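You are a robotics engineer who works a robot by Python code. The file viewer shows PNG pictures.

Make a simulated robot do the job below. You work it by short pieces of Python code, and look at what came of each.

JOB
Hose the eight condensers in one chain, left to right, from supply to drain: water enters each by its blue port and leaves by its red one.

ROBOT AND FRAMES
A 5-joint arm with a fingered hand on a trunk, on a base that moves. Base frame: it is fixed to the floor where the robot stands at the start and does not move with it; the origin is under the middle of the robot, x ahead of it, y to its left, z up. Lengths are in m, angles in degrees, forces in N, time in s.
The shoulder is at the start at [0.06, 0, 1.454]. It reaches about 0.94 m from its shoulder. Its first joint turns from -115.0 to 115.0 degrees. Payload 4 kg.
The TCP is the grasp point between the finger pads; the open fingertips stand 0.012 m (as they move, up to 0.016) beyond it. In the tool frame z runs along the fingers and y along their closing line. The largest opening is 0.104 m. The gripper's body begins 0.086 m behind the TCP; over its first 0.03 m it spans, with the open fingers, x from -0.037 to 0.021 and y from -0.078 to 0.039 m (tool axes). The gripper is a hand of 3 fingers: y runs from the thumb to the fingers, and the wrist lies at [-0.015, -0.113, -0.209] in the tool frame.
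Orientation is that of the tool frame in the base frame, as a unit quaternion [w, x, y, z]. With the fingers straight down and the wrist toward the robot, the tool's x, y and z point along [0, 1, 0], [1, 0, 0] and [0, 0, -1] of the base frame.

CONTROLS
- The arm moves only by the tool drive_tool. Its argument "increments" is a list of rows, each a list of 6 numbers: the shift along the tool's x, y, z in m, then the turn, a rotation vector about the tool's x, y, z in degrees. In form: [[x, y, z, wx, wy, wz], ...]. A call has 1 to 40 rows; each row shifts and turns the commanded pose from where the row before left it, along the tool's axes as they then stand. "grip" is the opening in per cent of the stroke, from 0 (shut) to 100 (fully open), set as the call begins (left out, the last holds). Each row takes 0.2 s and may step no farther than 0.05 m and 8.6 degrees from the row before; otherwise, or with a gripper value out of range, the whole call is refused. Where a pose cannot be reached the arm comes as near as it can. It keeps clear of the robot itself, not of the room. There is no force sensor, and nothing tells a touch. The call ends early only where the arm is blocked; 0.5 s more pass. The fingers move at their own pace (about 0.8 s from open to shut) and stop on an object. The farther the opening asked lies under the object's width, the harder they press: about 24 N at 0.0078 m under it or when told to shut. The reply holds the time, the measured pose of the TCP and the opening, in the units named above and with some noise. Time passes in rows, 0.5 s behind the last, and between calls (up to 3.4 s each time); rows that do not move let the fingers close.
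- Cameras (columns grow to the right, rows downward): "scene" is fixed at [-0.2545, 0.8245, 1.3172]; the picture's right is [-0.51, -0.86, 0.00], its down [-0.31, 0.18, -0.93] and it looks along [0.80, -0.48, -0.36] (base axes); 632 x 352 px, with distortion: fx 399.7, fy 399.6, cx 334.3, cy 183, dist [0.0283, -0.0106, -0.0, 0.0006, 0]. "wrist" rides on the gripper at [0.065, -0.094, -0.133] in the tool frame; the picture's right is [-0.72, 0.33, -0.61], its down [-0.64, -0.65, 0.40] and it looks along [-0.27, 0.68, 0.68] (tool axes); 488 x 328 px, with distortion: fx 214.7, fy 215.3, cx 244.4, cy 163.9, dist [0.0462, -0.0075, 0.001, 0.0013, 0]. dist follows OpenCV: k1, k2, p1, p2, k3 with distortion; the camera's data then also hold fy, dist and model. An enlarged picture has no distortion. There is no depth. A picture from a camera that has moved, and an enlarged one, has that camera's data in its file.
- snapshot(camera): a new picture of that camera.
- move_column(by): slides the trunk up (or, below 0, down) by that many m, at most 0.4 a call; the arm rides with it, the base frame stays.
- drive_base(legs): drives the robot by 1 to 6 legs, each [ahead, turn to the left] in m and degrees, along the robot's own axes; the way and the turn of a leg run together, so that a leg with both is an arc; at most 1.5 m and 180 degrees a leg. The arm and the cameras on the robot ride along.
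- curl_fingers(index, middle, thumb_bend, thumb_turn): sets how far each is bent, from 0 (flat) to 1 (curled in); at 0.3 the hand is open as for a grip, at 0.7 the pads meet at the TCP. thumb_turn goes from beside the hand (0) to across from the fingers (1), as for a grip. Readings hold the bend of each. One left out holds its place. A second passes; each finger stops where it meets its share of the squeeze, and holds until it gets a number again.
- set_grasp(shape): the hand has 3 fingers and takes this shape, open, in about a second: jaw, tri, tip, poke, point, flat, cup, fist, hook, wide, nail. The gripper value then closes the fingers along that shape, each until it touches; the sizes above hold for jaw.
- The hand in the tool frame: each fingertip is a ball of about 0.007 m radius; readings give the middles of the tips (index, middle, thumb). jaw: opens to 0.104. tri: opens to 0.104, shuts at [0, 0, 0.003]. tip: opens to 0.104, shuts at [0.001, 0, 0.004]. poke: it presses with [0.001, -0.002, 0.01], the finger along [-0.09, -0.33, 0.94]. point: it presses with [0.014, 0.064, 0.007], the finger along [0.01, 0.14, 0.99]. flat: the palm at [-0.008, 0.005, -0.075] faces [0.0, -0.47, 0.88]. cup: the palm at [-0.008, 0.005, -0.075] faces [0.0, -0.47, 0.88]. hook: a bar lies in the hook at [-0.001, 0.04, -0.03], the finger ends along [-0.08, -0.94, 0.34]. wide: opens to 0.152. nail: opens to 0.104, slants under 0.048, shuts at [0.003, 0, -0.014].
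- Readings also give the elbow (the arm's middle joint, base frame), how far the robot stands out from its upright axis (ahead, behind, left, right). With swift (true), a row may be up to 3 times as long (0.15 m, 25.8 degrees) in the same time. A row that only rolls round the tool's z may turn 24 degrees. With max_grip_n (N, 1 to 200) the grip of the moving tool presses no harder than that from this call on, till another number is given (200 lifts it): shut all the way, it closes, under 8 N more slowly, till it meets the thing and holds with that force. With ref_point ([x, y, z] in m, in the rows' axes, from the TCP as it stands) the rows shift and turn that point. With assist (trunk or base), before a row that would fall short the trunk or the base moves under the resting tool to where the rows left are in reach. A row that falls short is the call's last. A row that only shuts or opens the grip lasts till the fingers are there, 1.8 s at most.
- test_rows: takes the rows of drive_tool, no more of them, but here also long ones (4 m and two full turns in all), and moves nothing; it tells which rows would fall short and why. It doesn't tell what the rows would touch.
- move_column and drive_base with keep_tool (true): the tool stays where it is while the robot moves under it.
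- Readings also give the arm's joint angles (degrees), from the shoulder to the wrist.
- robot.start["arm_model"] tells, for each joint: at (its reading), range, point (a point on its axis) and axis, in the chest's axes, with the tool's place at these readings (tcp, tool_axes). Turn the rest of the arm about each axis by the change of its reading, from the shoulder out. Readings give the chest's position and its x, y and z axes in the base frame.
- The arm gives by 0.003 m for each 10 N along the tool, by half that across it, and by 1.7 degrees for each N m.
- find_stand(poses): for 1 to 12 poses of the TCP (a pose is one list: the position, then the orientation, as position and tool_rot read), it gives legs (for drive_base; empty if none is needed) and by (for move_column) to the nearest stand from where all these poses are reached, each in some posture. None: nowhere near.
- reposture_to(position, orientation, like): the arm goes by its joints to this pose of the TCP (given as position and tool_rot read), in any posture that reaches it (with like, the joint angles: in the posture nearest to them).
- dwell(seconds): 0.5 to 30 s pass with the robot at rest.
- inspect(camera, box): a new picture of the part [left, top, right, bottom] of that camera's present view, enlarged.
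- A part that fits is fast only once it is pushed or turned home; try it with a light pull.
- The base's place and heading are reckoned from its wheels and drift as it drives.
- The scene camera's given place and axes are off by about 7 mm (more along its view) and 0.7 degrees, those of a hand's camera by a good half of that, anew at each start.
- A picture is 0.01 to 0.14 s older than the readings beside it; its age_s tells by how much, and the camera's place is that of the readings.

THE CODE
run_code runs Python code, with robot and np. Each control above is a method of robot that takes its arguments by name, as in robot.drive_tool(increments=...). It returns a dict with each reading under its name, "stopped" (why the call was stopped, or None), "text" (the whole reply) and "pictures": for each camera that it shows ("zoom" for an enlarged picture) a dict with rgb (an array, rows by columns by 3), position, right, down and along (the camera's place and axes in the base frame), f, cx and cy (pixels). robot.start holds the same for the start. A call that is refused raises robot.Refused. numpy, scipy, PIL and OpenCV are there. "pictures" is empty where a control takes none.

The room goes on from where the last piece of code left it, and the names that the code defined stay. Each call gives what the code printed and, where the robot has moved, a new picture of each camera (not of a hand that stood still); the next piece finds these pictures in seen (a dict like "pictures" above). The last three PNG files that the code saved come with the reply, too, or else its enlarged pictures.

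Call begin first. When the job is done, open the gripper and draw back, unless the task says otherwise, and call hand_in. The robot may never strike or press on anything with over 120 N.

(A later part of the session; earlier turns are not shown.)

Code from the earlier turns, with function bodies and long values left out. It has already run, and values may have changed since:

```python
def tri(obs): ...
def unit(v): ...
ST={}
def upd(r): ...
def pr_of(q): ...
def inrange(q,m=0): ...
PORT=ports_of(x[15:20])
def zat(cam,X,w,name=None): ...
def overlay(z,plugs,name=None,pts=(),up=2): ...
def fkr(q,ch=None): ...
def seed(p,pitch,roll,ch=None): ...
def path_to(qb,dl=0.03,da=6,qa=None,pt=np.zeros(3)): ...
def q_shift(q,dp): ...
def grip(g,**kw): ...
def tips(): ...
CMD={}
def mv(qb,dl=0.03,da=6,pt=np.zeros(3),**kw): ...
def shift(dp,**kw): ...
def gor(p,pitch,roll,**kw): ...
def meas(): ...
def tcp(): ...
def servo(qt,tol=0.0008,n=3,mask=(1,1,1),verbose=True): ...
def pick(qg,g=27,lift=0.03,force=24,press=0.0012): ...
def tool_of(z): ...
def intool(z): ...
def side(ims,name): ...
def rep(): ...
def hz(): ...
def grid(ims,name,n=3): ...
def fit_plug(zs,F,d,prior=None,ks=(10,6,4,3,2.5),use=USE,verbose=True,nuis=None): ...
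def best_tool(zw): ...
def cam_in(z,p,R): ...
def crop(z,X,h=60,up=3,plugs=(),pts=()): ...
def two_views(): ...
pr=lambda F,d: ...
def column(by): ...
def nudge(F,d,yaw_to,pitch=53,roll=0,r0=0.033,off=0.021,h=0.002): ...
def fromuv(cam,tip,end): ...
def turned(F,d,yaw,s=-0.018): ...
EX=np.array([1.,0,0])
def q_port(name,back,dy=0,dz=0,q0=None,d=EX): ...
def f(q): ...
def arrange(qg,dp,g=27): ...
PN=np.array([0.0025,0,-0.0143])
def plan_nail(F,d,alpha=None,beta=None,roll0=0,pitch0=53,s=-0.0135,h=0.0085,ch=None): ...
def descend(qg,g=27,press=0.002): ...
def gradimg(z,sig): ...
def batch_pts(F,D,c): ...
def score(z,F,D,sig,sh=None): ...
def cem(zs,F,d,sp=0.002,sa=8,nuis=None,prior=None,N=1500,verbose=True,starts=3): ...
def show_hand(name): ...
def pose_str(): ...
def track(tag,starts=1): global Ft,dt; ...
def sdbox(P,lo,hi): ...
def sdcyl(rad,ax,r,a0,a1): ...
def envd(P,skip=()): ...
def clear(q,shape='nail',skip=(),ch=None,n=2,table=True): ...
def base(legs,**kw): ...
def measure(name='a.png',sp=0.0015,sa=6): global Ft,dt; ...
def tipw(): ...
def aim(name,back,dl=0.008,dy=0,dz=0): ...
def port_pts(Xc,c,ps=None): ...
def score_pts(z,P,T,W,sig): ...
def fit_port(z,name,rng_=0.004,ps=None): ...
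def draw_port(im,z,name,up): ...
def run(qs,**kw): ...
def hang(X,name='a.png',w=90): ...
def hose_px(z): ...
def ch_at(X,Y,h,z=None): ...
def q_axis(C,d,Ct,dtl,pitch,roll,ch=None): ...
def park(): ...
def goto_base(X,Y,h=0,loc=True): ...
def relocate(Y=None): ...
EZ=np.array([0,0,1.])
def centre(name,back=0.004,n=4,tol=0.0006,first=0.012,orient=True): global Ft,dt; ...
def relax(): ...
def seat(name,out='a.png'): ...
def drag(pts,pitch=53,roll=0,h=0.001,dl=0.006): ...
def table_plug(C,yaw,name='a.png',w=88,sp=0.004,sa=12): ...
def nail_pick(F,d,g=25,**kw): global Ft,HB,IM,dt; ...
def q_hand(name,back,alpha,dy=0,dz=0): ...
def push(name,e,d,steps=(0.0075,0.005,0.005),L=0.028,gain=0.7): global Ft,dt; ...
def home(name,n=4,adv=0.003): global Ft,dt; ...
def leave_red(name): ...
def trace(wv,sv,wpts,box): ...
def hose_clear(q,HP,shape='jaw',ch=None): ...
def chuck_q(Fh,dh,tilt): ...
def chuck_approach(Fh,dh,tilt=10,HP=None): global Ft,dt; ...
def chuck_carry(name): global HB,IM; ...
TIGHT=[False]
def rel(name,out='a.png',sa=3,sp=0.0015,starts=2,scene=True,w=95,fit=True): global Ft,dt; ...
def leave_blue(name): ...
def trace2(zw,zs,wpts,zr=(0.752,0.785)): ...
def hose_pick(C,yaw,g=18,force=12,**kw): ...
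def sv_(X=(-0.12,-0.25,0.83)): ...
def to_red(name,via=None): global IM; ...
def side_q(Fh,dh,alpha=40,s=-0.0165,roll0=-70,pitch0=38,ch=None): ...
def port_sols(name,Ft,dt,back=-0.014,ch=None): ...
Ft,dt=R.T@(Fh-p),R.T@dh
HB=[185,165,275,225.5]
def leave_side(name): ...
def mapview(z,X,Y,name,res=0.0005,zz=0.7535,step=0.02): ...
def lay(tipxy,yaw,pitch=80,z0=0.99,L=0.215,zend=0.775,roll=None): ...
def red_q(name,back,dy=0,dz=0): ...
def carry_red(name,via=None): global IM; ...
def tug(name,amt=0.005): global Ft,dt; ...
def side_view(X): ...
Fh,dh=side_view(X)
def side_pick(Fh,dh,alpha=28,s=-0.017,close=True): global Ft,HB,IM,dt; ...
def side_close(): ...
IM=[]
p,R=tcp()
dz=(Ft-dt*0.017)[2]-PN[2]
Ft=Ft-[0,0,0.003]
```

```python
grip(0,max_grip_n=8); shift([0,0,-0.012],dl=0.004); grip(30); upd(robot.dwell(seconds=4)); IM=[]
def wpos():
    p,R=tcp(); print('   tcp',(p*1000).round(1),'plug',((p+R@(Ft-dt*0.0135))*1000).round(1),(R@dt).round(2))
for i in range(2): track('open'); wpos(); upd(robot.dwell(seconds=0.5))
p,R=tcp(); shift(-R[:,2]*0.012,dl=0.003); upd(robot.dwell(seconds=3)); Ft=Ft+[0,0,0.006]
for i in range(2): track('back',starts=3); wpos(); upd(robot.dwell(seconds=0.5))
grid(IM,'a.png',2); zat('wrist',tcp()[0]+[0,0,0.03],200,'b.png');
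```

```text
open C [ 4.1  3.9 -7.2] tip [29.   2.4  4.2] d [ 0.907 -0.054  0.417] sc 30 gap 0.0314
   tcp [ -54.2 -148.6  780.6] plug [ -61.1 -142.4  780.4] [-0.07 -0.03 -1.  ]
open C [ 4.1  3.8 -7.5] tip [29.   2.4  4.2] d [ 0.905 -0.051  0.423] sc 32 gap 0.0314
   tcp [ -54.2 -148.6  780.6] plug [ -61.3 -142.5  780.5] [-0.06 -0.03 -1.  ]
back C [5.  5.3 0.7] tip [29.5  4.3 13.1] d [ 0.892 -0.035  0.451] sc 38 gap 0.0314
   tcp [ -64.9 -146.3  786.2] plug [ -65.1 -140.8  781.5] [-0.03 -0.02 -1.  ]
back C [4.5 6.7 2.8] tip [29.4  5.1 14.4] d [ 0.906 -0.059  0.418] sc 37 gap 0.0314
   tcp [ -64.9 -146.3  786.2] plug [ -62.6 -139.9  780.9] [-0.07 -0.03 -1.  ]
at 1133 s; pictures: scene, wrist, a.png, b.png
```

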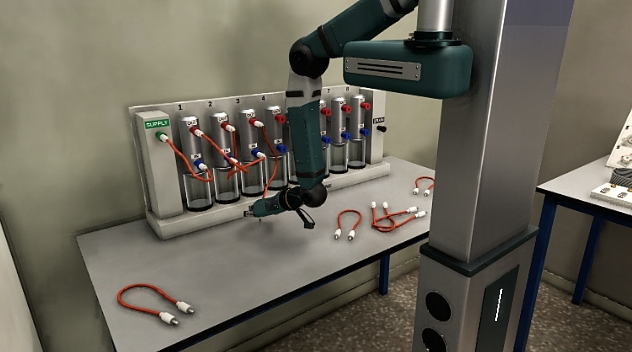

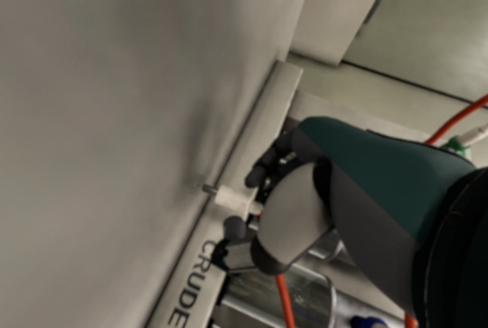

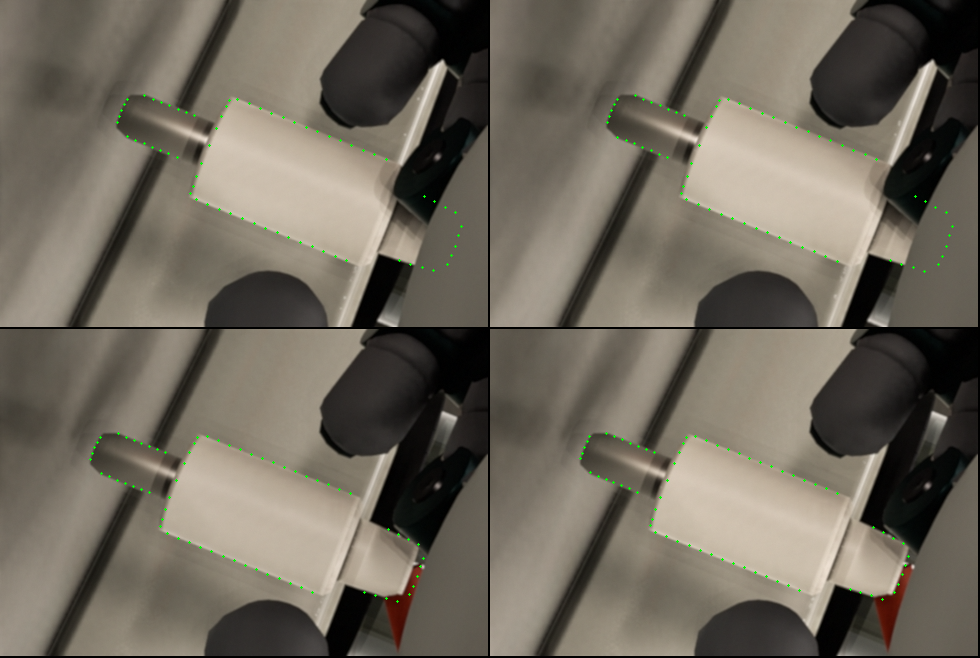

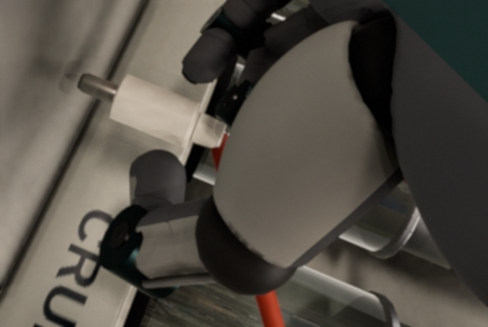

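```python
def side_q2(Fh,dh,pitch=20,roll=-82,s=-0.0195,off=(0,-0.001,0)):
    C=Fh+dh*s; P=C.copy()
    for _ in range(4):
        q=seed(P,pitch,roll); p,R=fkr(q); P=C-R@(PN+off)
    return q
p,R=tcp(); Fh,dh=np.array([-0.0655,-0.1415,0.7815])-EZ*0.0135,-EZ
for pi,ro in [(20,-82),(18,-86),(16,-88),(14,-90)]:
    q=side_q2(Fh,dh,pi,ro); p,R=fkr(q); print(pi,ro,q.round(),(R.T@dh).round(2),clear(q))
qg=side_q2(Fh,dh,18,-86); p,R=fkr(qg); u=unit(R[:,2]*[1,1,0.4]); q1=q_shift(qg,-0.012*u); mv(q1,dl=0.004,da=2); servo(q1,verbose=False); upd(robot.dwell(seconds=1))
p,R=tcp(); Ft,dt=R.T@(Fh-p),R.T@dh; print('expect',pose_str()); IM=[]; track('pre',starts=2); wpos()
shift(0.012*u,dl=0.003); servo(qg); upd(robot.dwell(seconds=1)); p,R=tcp(); Ft,dt=R.T@(Fh-p),R.T@dh; print('expect',pose_str()); track('open',starts=2); wpos(); grid(IM,'a.png',2)
```

```text
20 -82 [-23. 112.  72. -74. -82.] [0.93 0.1  0.35] [(9, 'table', 18), (47, 'base', 24)]
18 -86 [-23. 114.  70. -76. -86.] [0.95 0.13 0.29] [(3, 'table', 18), (47, 'base', 24)]
16 -88 [-23. 116.  68. -78. -88.] [0.96 0.14 0.24] [(-3, 'table', 18), (47, 'base', 24)]
14 -90 [-23. 117.  66. -80. -90.] [0.97 0.15 0.19] [(-9, 'table', 18), (47, 'base', 24)]
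expect C [ 5.7 -0.4 -0. ] tip [31.8  3.2  8. ] d [0.948 0.131 0.29 ]
pre C [6.  0.7 1.8] tip [32.8  2.4  7.5] d [0.976 0.063 0.207] sc 39 gap 0.0314
   tcp [ -63.6 -140.7  786.8] plug [ -63.7 -140.8  780.5] [-0.1  -0.05 -0.99]
servo err [-0.1 -0.5  0.7]
expect C [  8.4  -0.  -12.1] tip [34.4  3.7 -4.2] d [0.948 0.134 0.288]
open C [  7.8   1.8 -10.8] tip [34.6  3.7 -5. ] d [0.975 0.067 0.21 ] sc 37 gap 0.0314
   tcp [ -51.6 -143.7  785.9] plug [ -63.7 -139.9  781.5] [-0.09 -0.05 -0.99]
at 1140 s; pictures: scene, wrist, a.png
```

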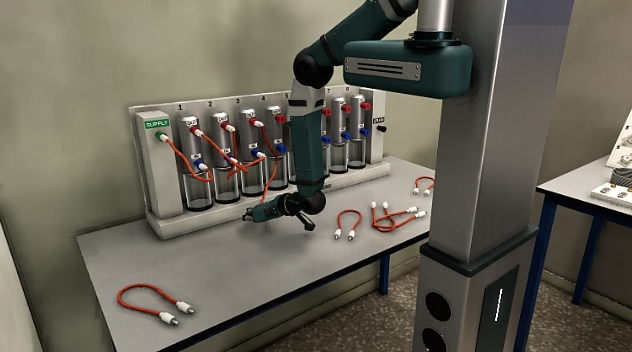

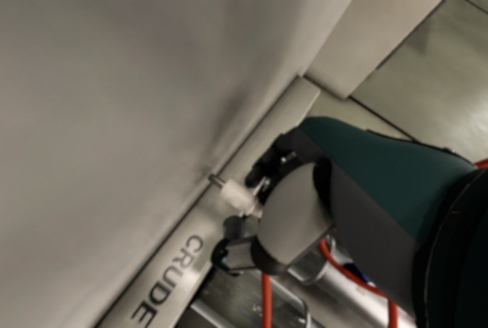

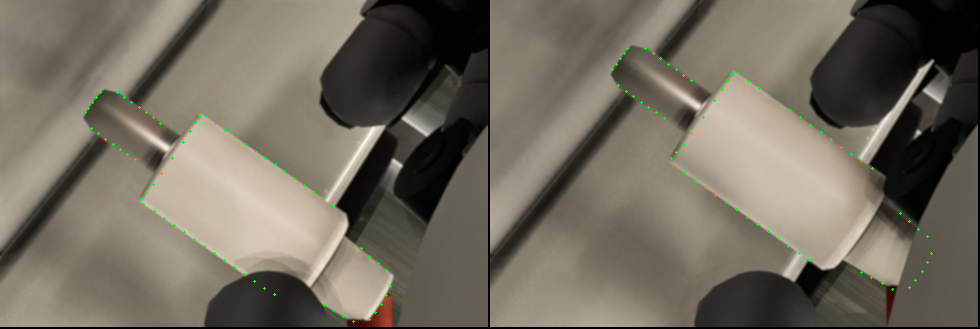

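```python
side_close()
def side_carry(name,dy=-0.065):
    global IM
    pi,ro=pr_of(CMD['q']); Y=PORT[name][1]; p=tcp()[0]; SI=[]
    gor([-0.085,p[1]-0.03,0.83],pi+8,ro+5,dl=0.008,da=3); gor([-0.11,Y+dy+0.01,0.90],36,-60,dl=0.008,da=3)
    gor([-0.11,Y+dy,0.96],55,0,dl=0.008,da=4); upd(robot.dwell(seconds=0.5)); measure('b.png',sa=8); assert ST['gap']>0.004
    S=[q for q in port_sols(name,Ft,dt,back=0.04) if inrange(q,1) and q[4]>0]; print([q.round() for q in S])
    q=S[0]; qs=path_to(q,dl=0.007,da=4,qa=CMD['q'],pt=Ft); c=min(clear(x,'nail')[0] for x in qs); cf=clear(q_port(name,-0.014,q0=q),'nail',n=3); print(len(qs),c,'final',cf); assert c[0]>8
    run(qs); upd(robot.dwell(seconds=0.5)); measure('b.png'); print(ST['gap']); zat('scene',PORT[name]+[-0.05,0.03,0],150,'a.png')
side_carry('B4')
```

```text
picked C [  7.8   0.5 -10.2] tip [34.4  0.5 -3.1] d [ 0.966 -0.002  0.258] sc 37 gap 0.0083
score 58.5 shift [-0.3  0.3]
C [  8.5  -1.2 -11.7] tip [34.5 -1.  -2.8] d [0.946 0.009 0.323]
[array([ -2.,  66., 110., -11., 105.])]
29 (58, 'R4', 18) final [(12, 'B4', 20), (22, 'c4', 18), (29, 'R4', 1)]
score 55.4 shift [-0.6  0.4]
C [  8.3  -1.3 -11.8] tip [34.7 -2.1 -4.2] d [ 0.96  -0.031  0.277]
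0.0079
at 1167 s; pictures: scene, wrist, b.png, a.png
```

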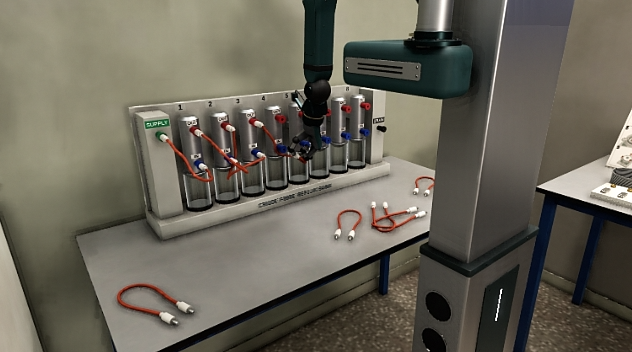

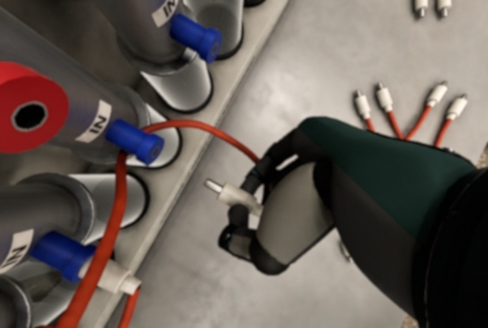

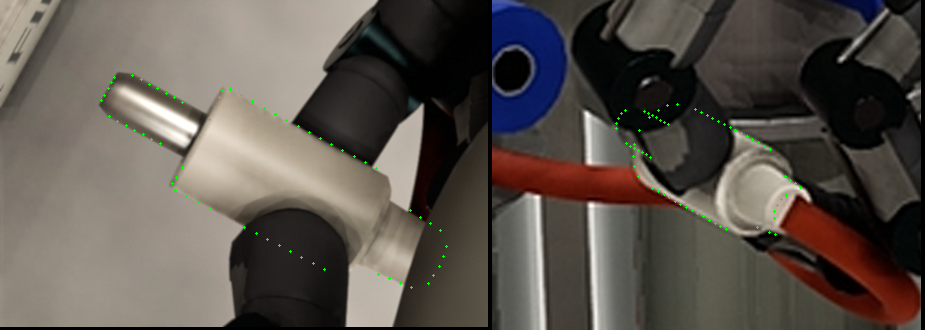

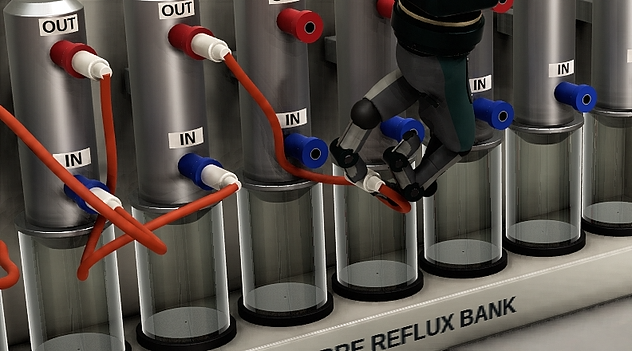

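```python
aim('B4',0.022,dl=0.004); upd(robot.dwell(seconds=0.5))
TIGHT[0]=False; e,d=centre('B4',tol=0.0007,n=5); zat('scene',PORT['B4']+[-0.05,0.03,0],150,'b.png');
```

```text
tip-port [-11.   -0.3  -0.5] yaw -1.7 pitch 3.5 | shift [-0.1 -0.7 -0.1] sc 20/55 | hand tip [34.8 -1.7 -4.4] d [ 0.96 -0.02  0.27] gap 0.0079 | X -42.4 lag [-4.1  2.  -1.1]
tip-port [-3.  -0.1 -0.2] yaw -0.4 pitch 0.5 | shift [ 0.7 -0.1  0. ] sc 20/58 | hand tip [34.7 -1.3 -4.4] d [ 0.97 -0.01  0.25] gap 0.0079 | X -35.3 lag [-3.3  1.9 -0.9]
at 1170 s; pictures: scene, wrist, a.png, b.png
```

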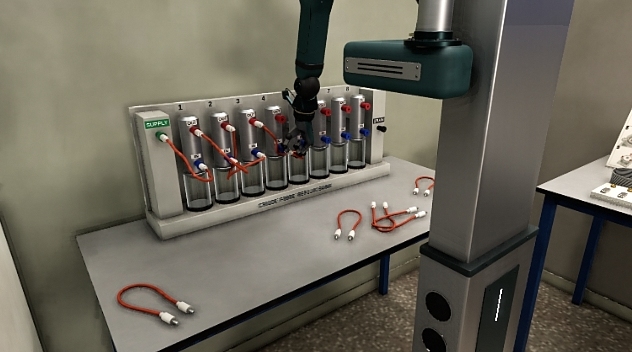

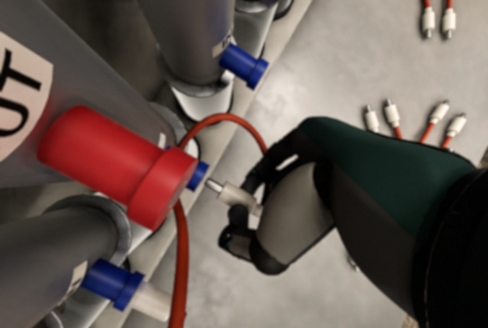

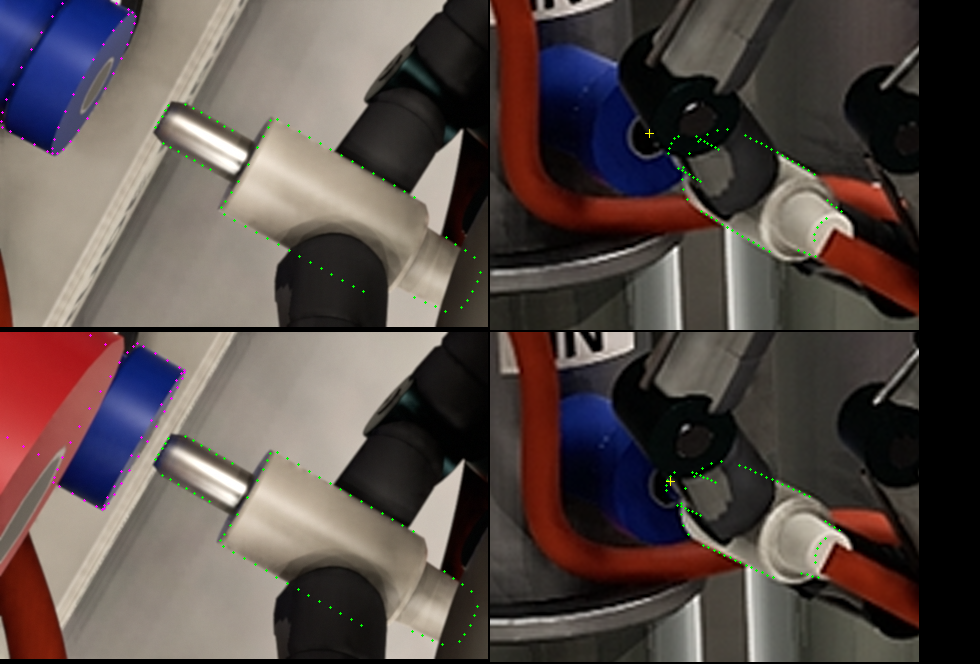

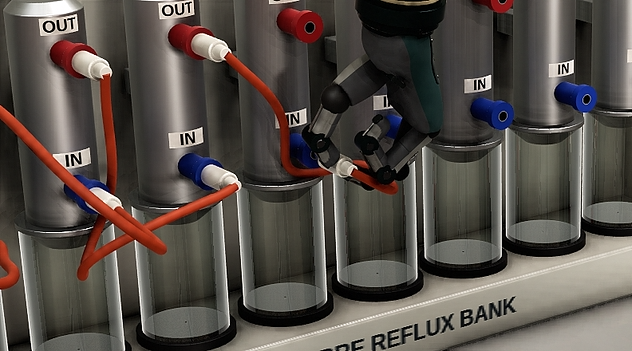

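```python
c=clear(q_shift(CMD['q'],[0.018,0,0]),n=4); print(c); assert c[1][0]>8
e,d=push('B4',e,d,steps=(0.0075,0.004),gain=0.3)
```

```text
[(7, 'B4', 20), (14, 'c4', 18), (20, 'R4', 1), (24, 'B5', 26)]
tip-port [3.4 1.7 0.5] yaw 0.0 pitch -0.0 | shift [0.9 0.3 0.1] sc 16/46 | hand tip [34.7 -1.7 -4.5] d [ 0.96 -0.02  0.27] gap 0.0078 | X -28.8 lag [-3.2  2.3 -1. ]
tip-port [ 4.5 -0.1 -0.2] yaw 1.9 pitch -0.2 | shift [ 0.9 -0.2  0. ] sc 8/46 | hand tip [34.1 -2.5 -3.9] d [ 0.96 -0.04  0.29] gap 0.0078 | X -27.5 lag [-5.1  1.7 -1.1]
at 1172 s; pictures: scene, wrist, a.png
```

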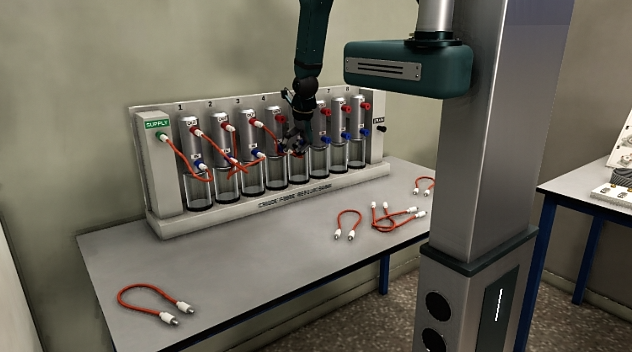

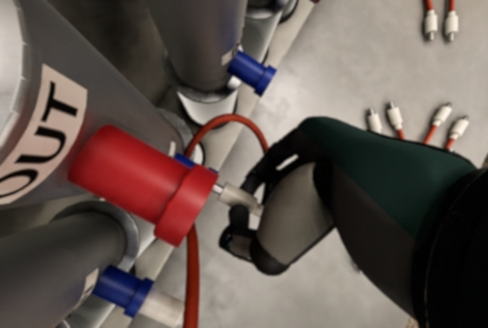

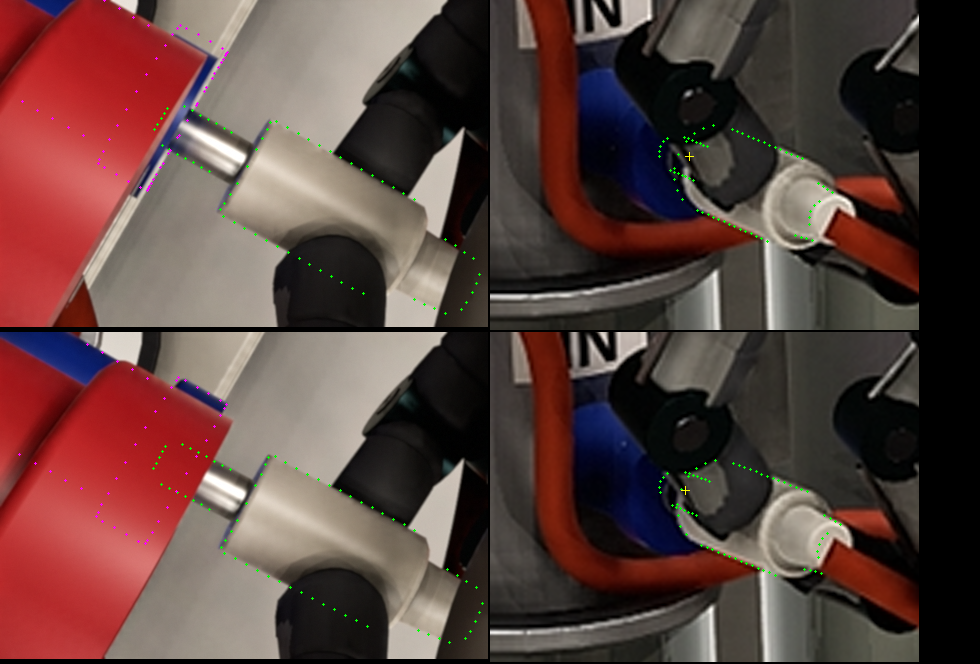

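```python
def blind(name,n=5,adv=0.003,maxlag=0.011):
    for i in range(n):
        shift([adv,0,0],dl=0.0015); T,D=tipw(); lag=(tcp()[0]-fkr(CMD['q'])[0]); print('tip',((T-PORT[name])*1000).round(1),'X',round(tcp()[0][0]*1000,1),'lag',(lag*1000).round(1),ST['gap'])
        if -lag[0]>maxlag: break
    side([zat('wrist',PORT[name]-[0.012,0,0],95)['rgb'],zat('scene',PORT[name]-[0.01,0,0],60)['rgb']],'a.png')
blind('B4',5)
```

```text
tip [ 5.6  0.8 -0.9] X -26.3 lag [-6.1  2.1 -1.6] 0.0078
tip [ 8.3  0.9 -1. ] X -23.6 lag [-5.8  2.1 -2.2] 0.0078
tip [ 9.3  0.6 -0.7] X -22.6 lag [-8.8  0.4 -1.9] 0.0078
tip [10.6  0.1 -1.2] X -21.3 lag [-10.2  -0.1  -2.4] 0.0078
tip [11.4  1.4 -1.2] X -20.6 lag [-11.2   1.8  -3.4] 0.0079
at 1175 s; pictures: scene, wrist, a.png
```

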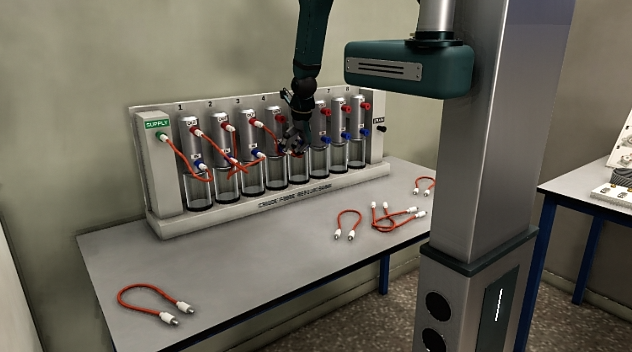

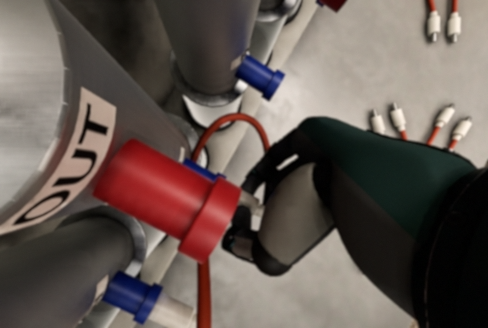

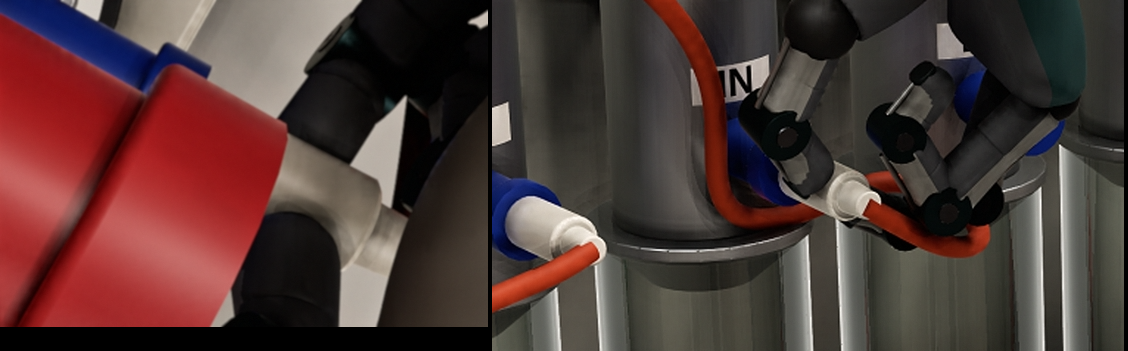

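```python
zw=zat('wrist',PORT['B4']-[0.02,0,0],75); zs=zat('scene',PORT['B4']-[0.02,0,0],105)
ims=[]
for gap in (0,0.004):
    F=PORT['B4']-[gap,0,0]; ims+= [draw_port(overlay(zw,[(F,EX)],up=1),zw,'B4',1),crop(zs,PORT['B4']-[0.02,0,0],h=55,up=3,plugs=[(F,EX)])]
grid(ims,'a.png',2); zat('scene',PORT['R4']+[0,0,0.05],110,'b.png'); print(clear(ST['q'],n=4))
```

```text
[(13, 'B4', 20), (15, 'c4', 18), (26, 'R4', 1), (29, 'B5', 26)]
at 1175 s; pictures: a.png, b.png
```

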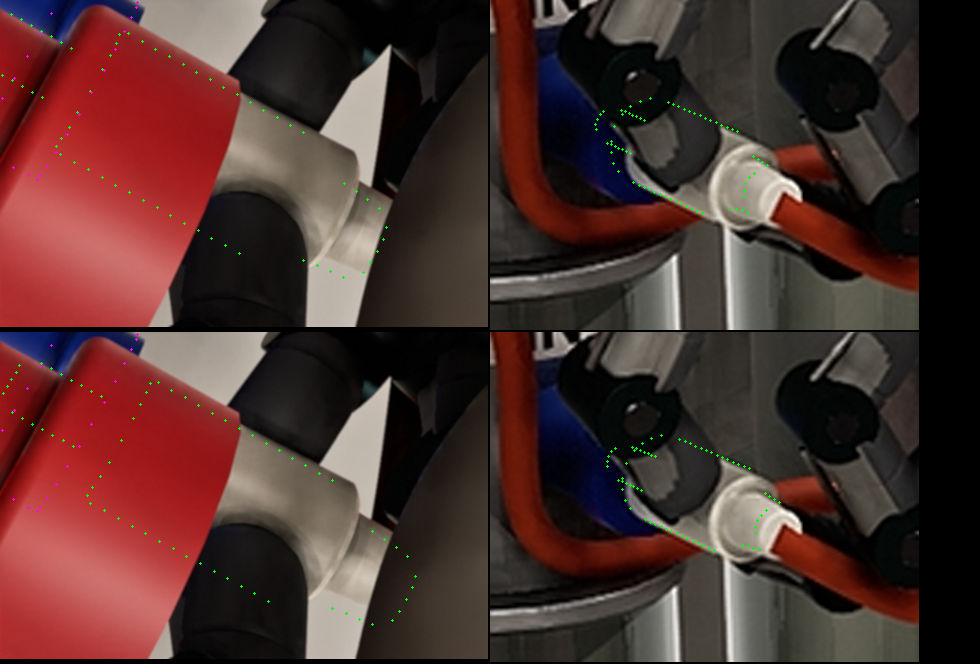

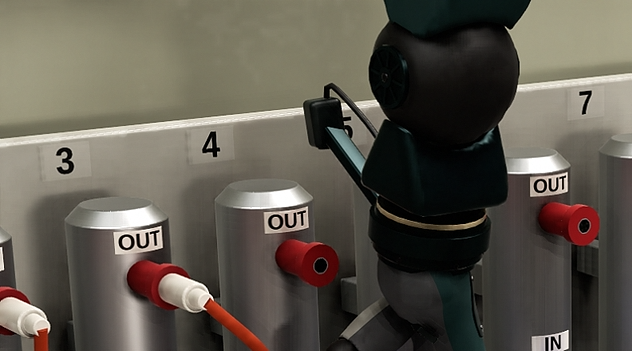

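```python
blind('B4',3,adv=0.003,maxlag=0.016)
def depth(name,out='b.png'):
    zw=zat('wrist',PORT[name]-[0.02,0,0],75); zs=zat('scene',PORT[name]-[0.02,0,0],105); ims=[]
    for gap in (0,0.004):
        F=PORT[name]-[gap,0,0]; ims+= [draw_port(overlay(zw,[(F,EX)],up=1),zw,name,1),crop(zs,PORT[name]-[0.02,0,0],h=55,up=3,plugs=[(F,EX)])]
    grid(ims,out,2)
depth('B4')
```

```text
tip [15.2  0.6 -2.1] X -16.7 lag [-10.5   0.8  -4.2] 0.0079
tip [16.7  1.1 -1. ] X -15.2 lag [-11.6   1.5  -3.4] 0.008
tip [17.9  0.9 -0.7] X -14.0 lag [-13.6   1.1  -3.8] 0.008
at 1178 s; pictures: scene, wrist, a.png, b.png
```

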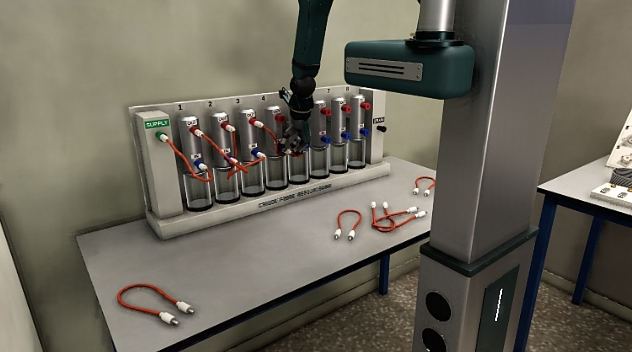

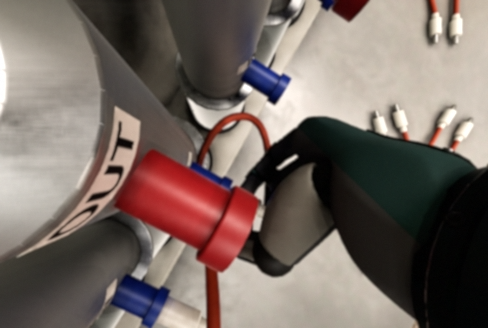

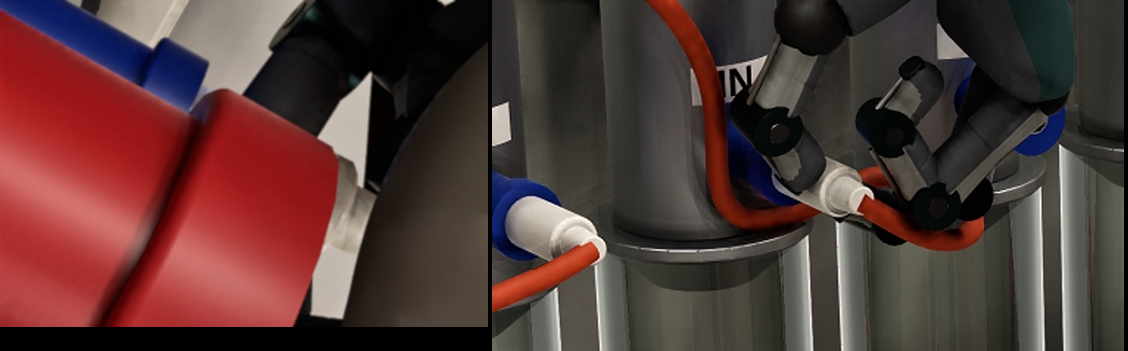

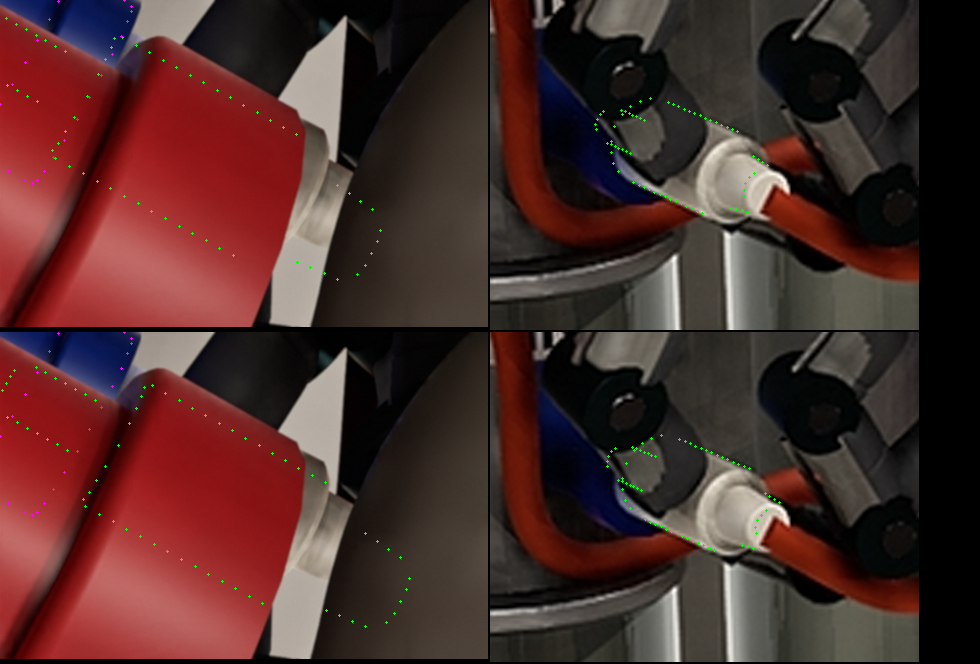

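```python
shift([-0.006,0,0],dl=0.002)
leave_side('B4')
```

```text
B4 face gap mm [-0.3  0.  -0.2] [ 0.999 -0.021  0.029] sc 12 47
at 1186 s; pictures: scene, wrist, a.png, b.png
```

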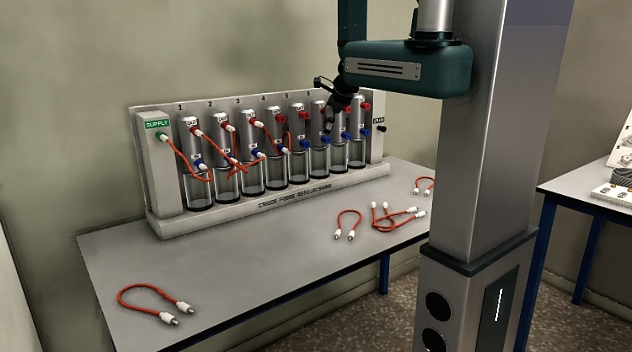

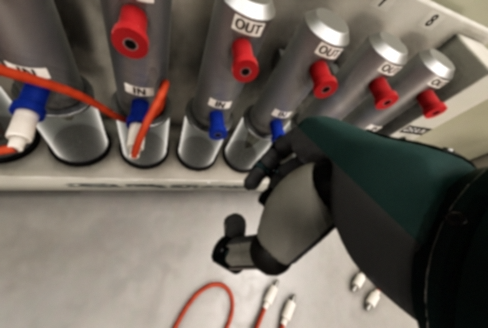

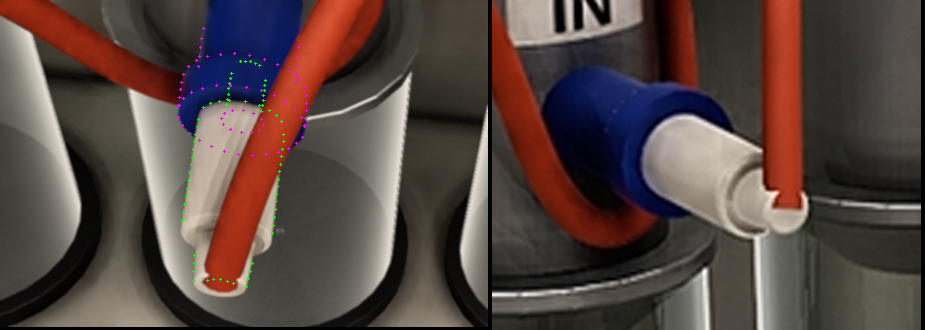

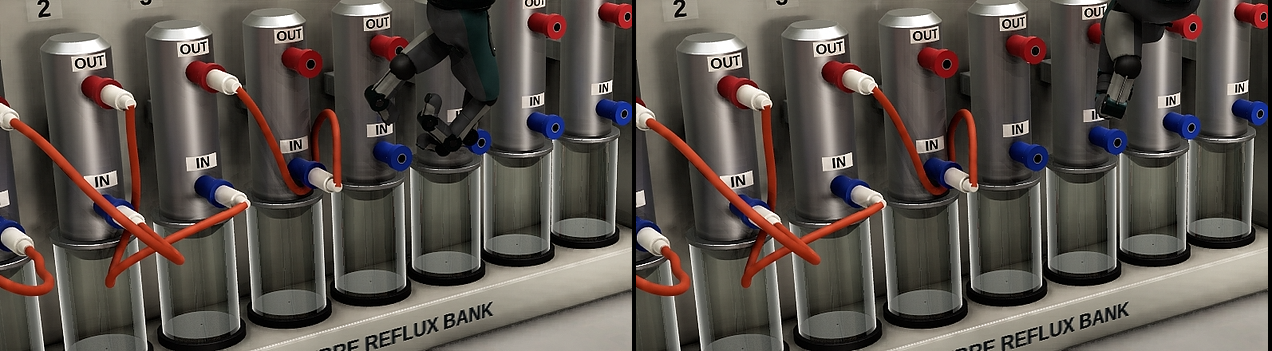

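```python
gor([-0.15,-0.30,1.04],50,10,dl=0.015,da=8)
b=zat('wrist',np.array([-0.02,-0.24,0.99]),200,'b.png'); a=zat('scene',np.array([-0.02,-0.24,0.99]),80,'a.png')
```

```text
at 1188 s; pictures: scene, wrist, b.png, a.png
```

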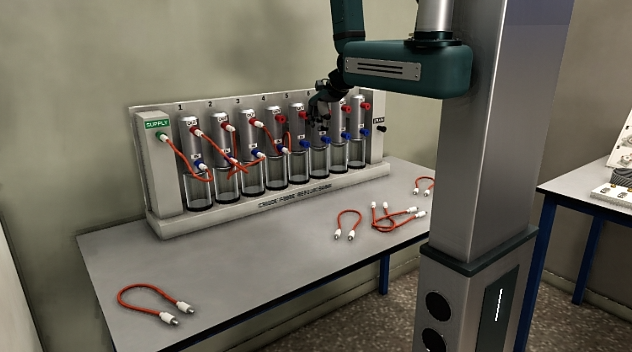

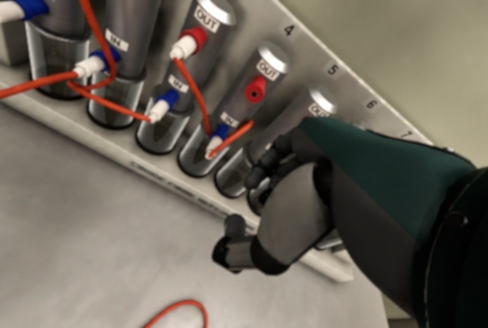

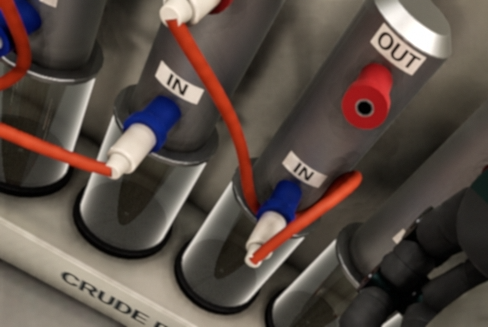

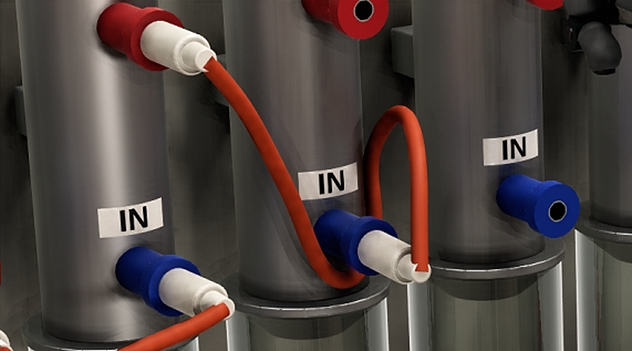

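```python
HP=trace(b,a,[(176,28),(190,52),(205,75),(228,115),(242,155),(250,195)],(195,50,335,290)); print(HP.round(3))
print(tri([(b,(355,177)),(a,(400,112))]))
C=HP[3]; t=unit(HP[4]-HP[2]); print(C,t)
for pi,ro in [(30,-60),(30,-45),(35,-35),(40,-30),(45,-20)]:
    P=C.copy()
    for _ in range(3): q=seed(P,pi,ro); p,R=fkr(q); P=C-R@PN
    print(pi,ro,q.round(),inrange(q),'t in tool',(R.T@t).round(2),clear(q,n=3))
```

```text
[[-0.036 -0.188  1.045]
 [-0.031 -0.196  1.036]
 [-0.025 -0.205  1.027]
 [-0.011 -0.222  1.006]
 [ 0.001 -0.238  0.979]
 [ 0.013 -0.256  0.946]]
(array([ 0.0167, -0.3014,  1.0002]), [0.0010324056581671247, 0.001032405658167123])
[-0.0111 -0.2218  1.0056] [ 0.4047 -0.5236 -0.7497]
30 -60 [-12.  68. 113. -61. -60.] True t in tool [ 0.14 -0.25  0.96] [(-9, 'pR3', 29), (-3, 'R3', 29), (21, 'c3', 25)]
30 -45 [-11.  67. 113. -60. -45.] True t in tool [-0.06 -0.25  0.97] [(-11, 'pR3', 27), (-10, 'R3', 29), (18, 'c3', 25)]
35 -35 [-10.  65. 112. -52. -35.] True t in tool [-0.23 -0.17  0.96] [(-11, 'pR3', 26), (-7, 'R3', 26), (14, 'c3', 29)]
40 -30 [-10.  63. 111. -45. -30.] True t in tool [-0.32 -0.08  0.94] [(-13, 'R3', 26), (-7, 'pR3', 26), (11, 'c3', 29)]
45 -20 [ -9.  62. 110. -37. -20.] True t in tool [-0.45  0.04  0.89] [(-11, 'R3', 26), (-1, 'pR3', 27), (8, 'c3', 26)]
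at 1188 s; pictures: none, as the robot has not moved
```

```python
C=(HP[3]+HP[4])/2; out=[]
for pi in range(0,60,6):
    for ro in range(-170,171,10):
        P=C.copy()
        for _ in range(2): q=seed(P,pi,ro); p,R=fkr(q); P=C-R@PN
        tt=R.T@t
        if inrange(q,2) and abs(tt[1])<0.35 and abs(tt[2])<0.7: out.append((clear(q,n=1)[0],pi,ro,tt.round(2),q.round()))
for o in sorted(out,key=lambda o:-o[0][0])[:8]: print(o)
```

```text
((22, 'pB3', 26), 6, -90, array([ 0.72, -0.27,  0.64]), array([-12.,  86., 103., -93., -90.]))
((20, 'pB3', 27), 0, -90, array([ 0.75, -0.32,  0.58]), array([-12.,  90.,  99., -99., -90.]))
((19, 'pR3', 5), 12, -90, array([ 0.68, -0.23,  0.7 ]), array([-12.,  82., 106., -86., -90.]))
((15, 'pB3', 26), 18, -100, array([ 0.73, -0.1 ,  0.68]), array([ -12.,   79.,  107.,  -79., -100.]))
((14, 'pB3', 26), 12, -100, array([ 0.77, -0.13,  0.62]), array([ -12.,   83.,  105.,  -86., -100.]))
((14, 'R4', 22), 48, -140, array([0.66, 0.32, 0.68]), array([ -12.,   67.,  109.,  -38., -140.]))
((13, 'pB3', 26), 6, -100, array([ 0.81, -0.17,  0.56]), array([ -12.,   87.,  102.,  -93., -100.]))
((13, 'pB3', 29), 42, -140, array([0.71, 0.34, 0.62]), array([ -12.,   69.,  110.,  -47., -140.]))
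at 1188 s; pictures: none, as the robot has not moved
```

```python
HA=trace(b,a,[(264,251),(290,232),(310,215),(330,198),(345,185)],(405,105,440,275)); print(HA.round(3))
C=HA[3]; t=unit(HA[4]-HA[2]); print(C,t)
for pi,ro in [(15,-95),(20,-85),(25,-80),(25,-100),(30,-70)]:
    P=C.copy()
    for _ in range(3): q=seed(P,pi,ro); p,R=fkr(q); P=C-R@PN
    print(pi,ro,q.round(),inrange(q),'t in tool',(R.T@t).round(2),R[:,2].round(2),clear(q,n=3))
```

```text
[[-0.036 -0.277  0.959]
 [-0.026 -0.284  0.974]
 [-0.02  -0.287  0.988]
 [-0.01  -0.292  0.998]
 [ 0.    -0.296  1.004]]
[-0.0097 -0.2917  0.9976] [ 0.7531 -0.3045  0.5832]
15 -95 [ -6.  80. 109. -84. -95.] True t in tool [-0.71 -0.05  0.7 ] [ 0.86 -0.49 -0.16] [(23, 'B4', 25), (25, 'R4', 28), (25, 'c4', 25)]
20 -85 [ -5.  76. 111. -77. -85.] True t in tool [-0.82  0.02  0.57] [ 0.8  -0.51 -0.32] [(19, 'R4', 28), (24, 'c4', 25), (25, 'pR3', 5)]
25 -80 [ -5.  73. 113. -70. -80.] True t in tool [-0.88  0.05  0.46] [ 0.75 -0.51 -0.43] [(16, 'R4', 28), (23, 'c4', 25), (26, 'pR3', 5)]
25 -100 [  -6.   74.  112.  -71. -100.] True t in tool [-0.75 -0.19  0.64] [ 0.84 -0.49 -0.24] [(20, 'B4', 25), (24, 'pB4', 25), (26, 'c4', 24)]
30 -70 [ -5.  69. 113. -63. -70.] True t in tool [-0.94  0.14  0.3 ] [ 0.65 -0.5  -0.58] [(11, 'R4', 29), (20, 'c4', 25), (24, 'pR3', 10)]
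at 1188 s; pictures: none, as the robot has not moved
```

```python
def pinch_q(C,pi,ro):
    P=np.array(C,float)
    for _ in range(3): q=seed(P,pi,ro); p,R=fkr(q); P=np.array(C)-R@PN
    assert inrange(q,1); return q
qg=pinch_q((-0.013,-0.2905,0.995),20,-85); u=fkr(qg)[1][:,2]
mv(q_shift(qg,-0.09*u+[0,-0.02,0]),dl=0.015,da=8); grip(24); mv(q_shift(qg,-0.03*u),dl=0.01); servo(q_shift(qg,-0.03*u),verbose=False); mv(qg,dl=0.005)
IM=[zat('scene',np.array([-0.03,-0.27,0.96]),110)['rgb']]
grip(0,max_grip_n=6); print(ST['gap'])
for C in [(-0.022,-0.318,0.985),(-0.04,-0.335,0.95),(-0.06,-0.325,0.915),(-0.085,-0.30,0.89)]:
    q=pinch_q(C,20,-85); print(clear(q)); assert clear(q)[0][0]>3; mv(q,dl=0.005); IM.append(zat('scene',np.array([-0.03,-0.27,0.96]),110)['rgb'])
grid(IM[:2]+IM[-2:],'a.png',2)
```

```text
0.0009
[(18, 'B4', 25), (18, 'pB4', 25)]
[(0, 'pB4', 26), (26, 'B4', 25)]
Traceback (most recent call last):
  File "code161", line 10, in <module>
    q=pinch_q(C,20,-85); print(clear(q)); assert clear(q)[0][0]>3; mv(q,dl=0.005); IM.append(zat('scene',np.array([-0.03,-0.27,0.96]),110)['rgb'])
                                                 ^^^^^^^^^^^^^^^^
AssertionError
at 1200 s; pictures: scene, wrist, 1524_zoom.png, 1527_zoom.png
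```

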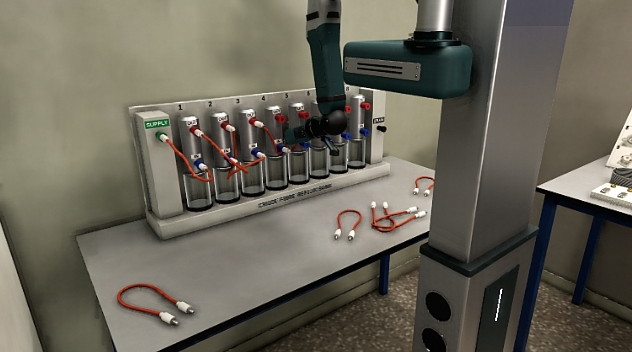

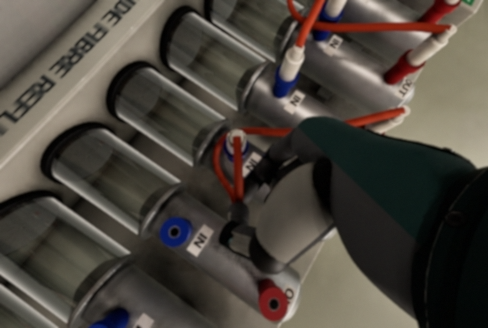

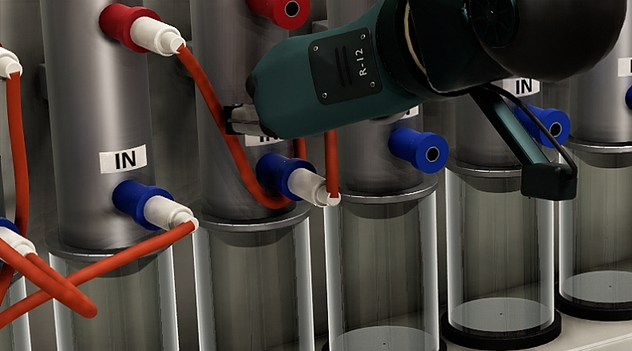

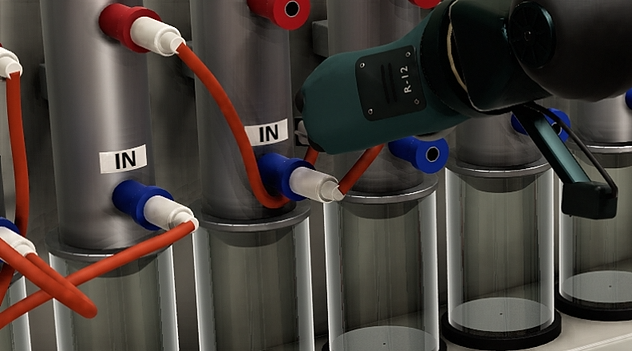

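```python
W=[(-0.05,-0.322,0.975),(-0.072,-0.318,0.955),(-0.078,-0.312,0.93),(-0.068,-0.305,0.905)]
for C in W: print(clear(pinch_q(C,20,-85)),np.linalg.norm(np.array(C)-[-0.039,-0.277,0.949]).round(3))
IM=[]
for C in W:
    q=pinch_q(C,20,-85); assert clear(q)[0][0]>3; mv(q,dl=0.005); IM.append(zat('wrist',np.array([-0.03,-0.27,0.95]),220)['rgb'])
grid(IM,'a.png',2)
```

```text
[(11, 'pB4', 25), (36, 'B4', 25)] 0.053
[(16, 'pB4', 25), (55, 'B4', 25)] 0.053
[(25, 'pB4', 25), (62, 'B4', 25)] 0.056
[(29, 'pB4', 28), (61, 'B4', 25)] 0.06
at 1207 s; pictures: scene, wrist, a.png
```

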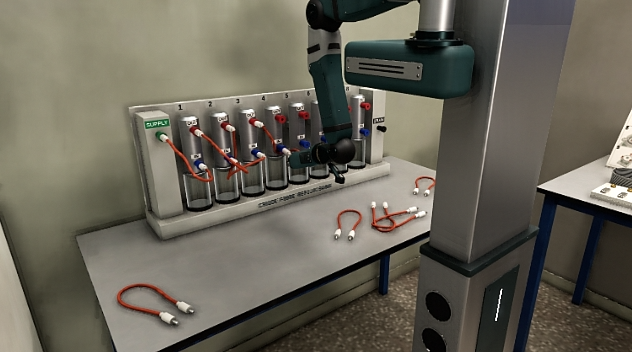

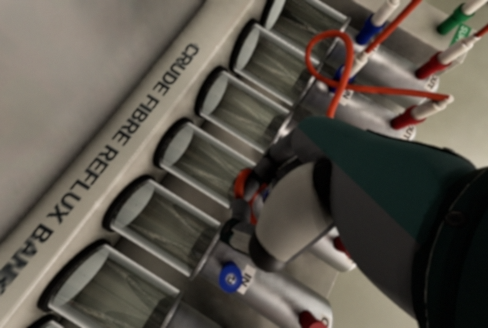

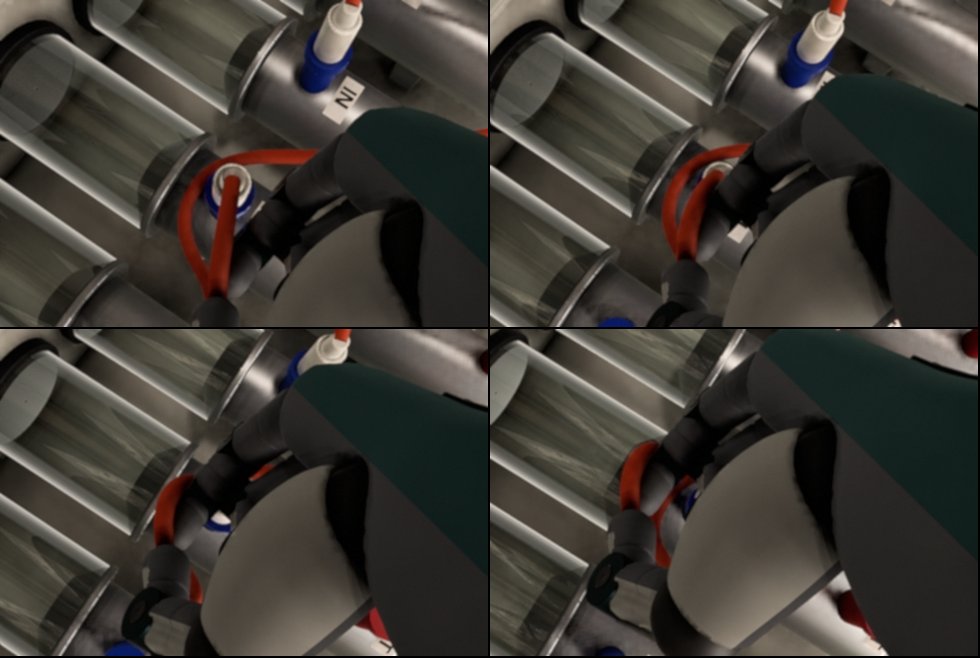

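```python
s0=zat('scene',np.array([-0.03,-0.27,0.96]),110)['rgb']
grip(30); upd(robot.dwell(seconds=0.5)); p,R=tcp(); shift(-0.07*unit(R[:,2]*[1,1,0]),dl=0.008)
gor([-0.16,-0.34,1.02],50,10,dl=0.015,da=8)
side([s0,zat('scene',np.array([-0.03,-0.27,0.96]),110)['rgb']],'b.png'); seat('B4'); seat('R3',None)
```

```text
B4 face gap mm [-2.7  0.5 -0.1] [ 1.    -0.007  0.023] sc 13 50
R3 face gap mm [ 0.5 -0.2 -0.1] [1.    0.001 0.017] sc 6 42
at 1214 s; pictures: scene, wrist, b.png, a.png
```

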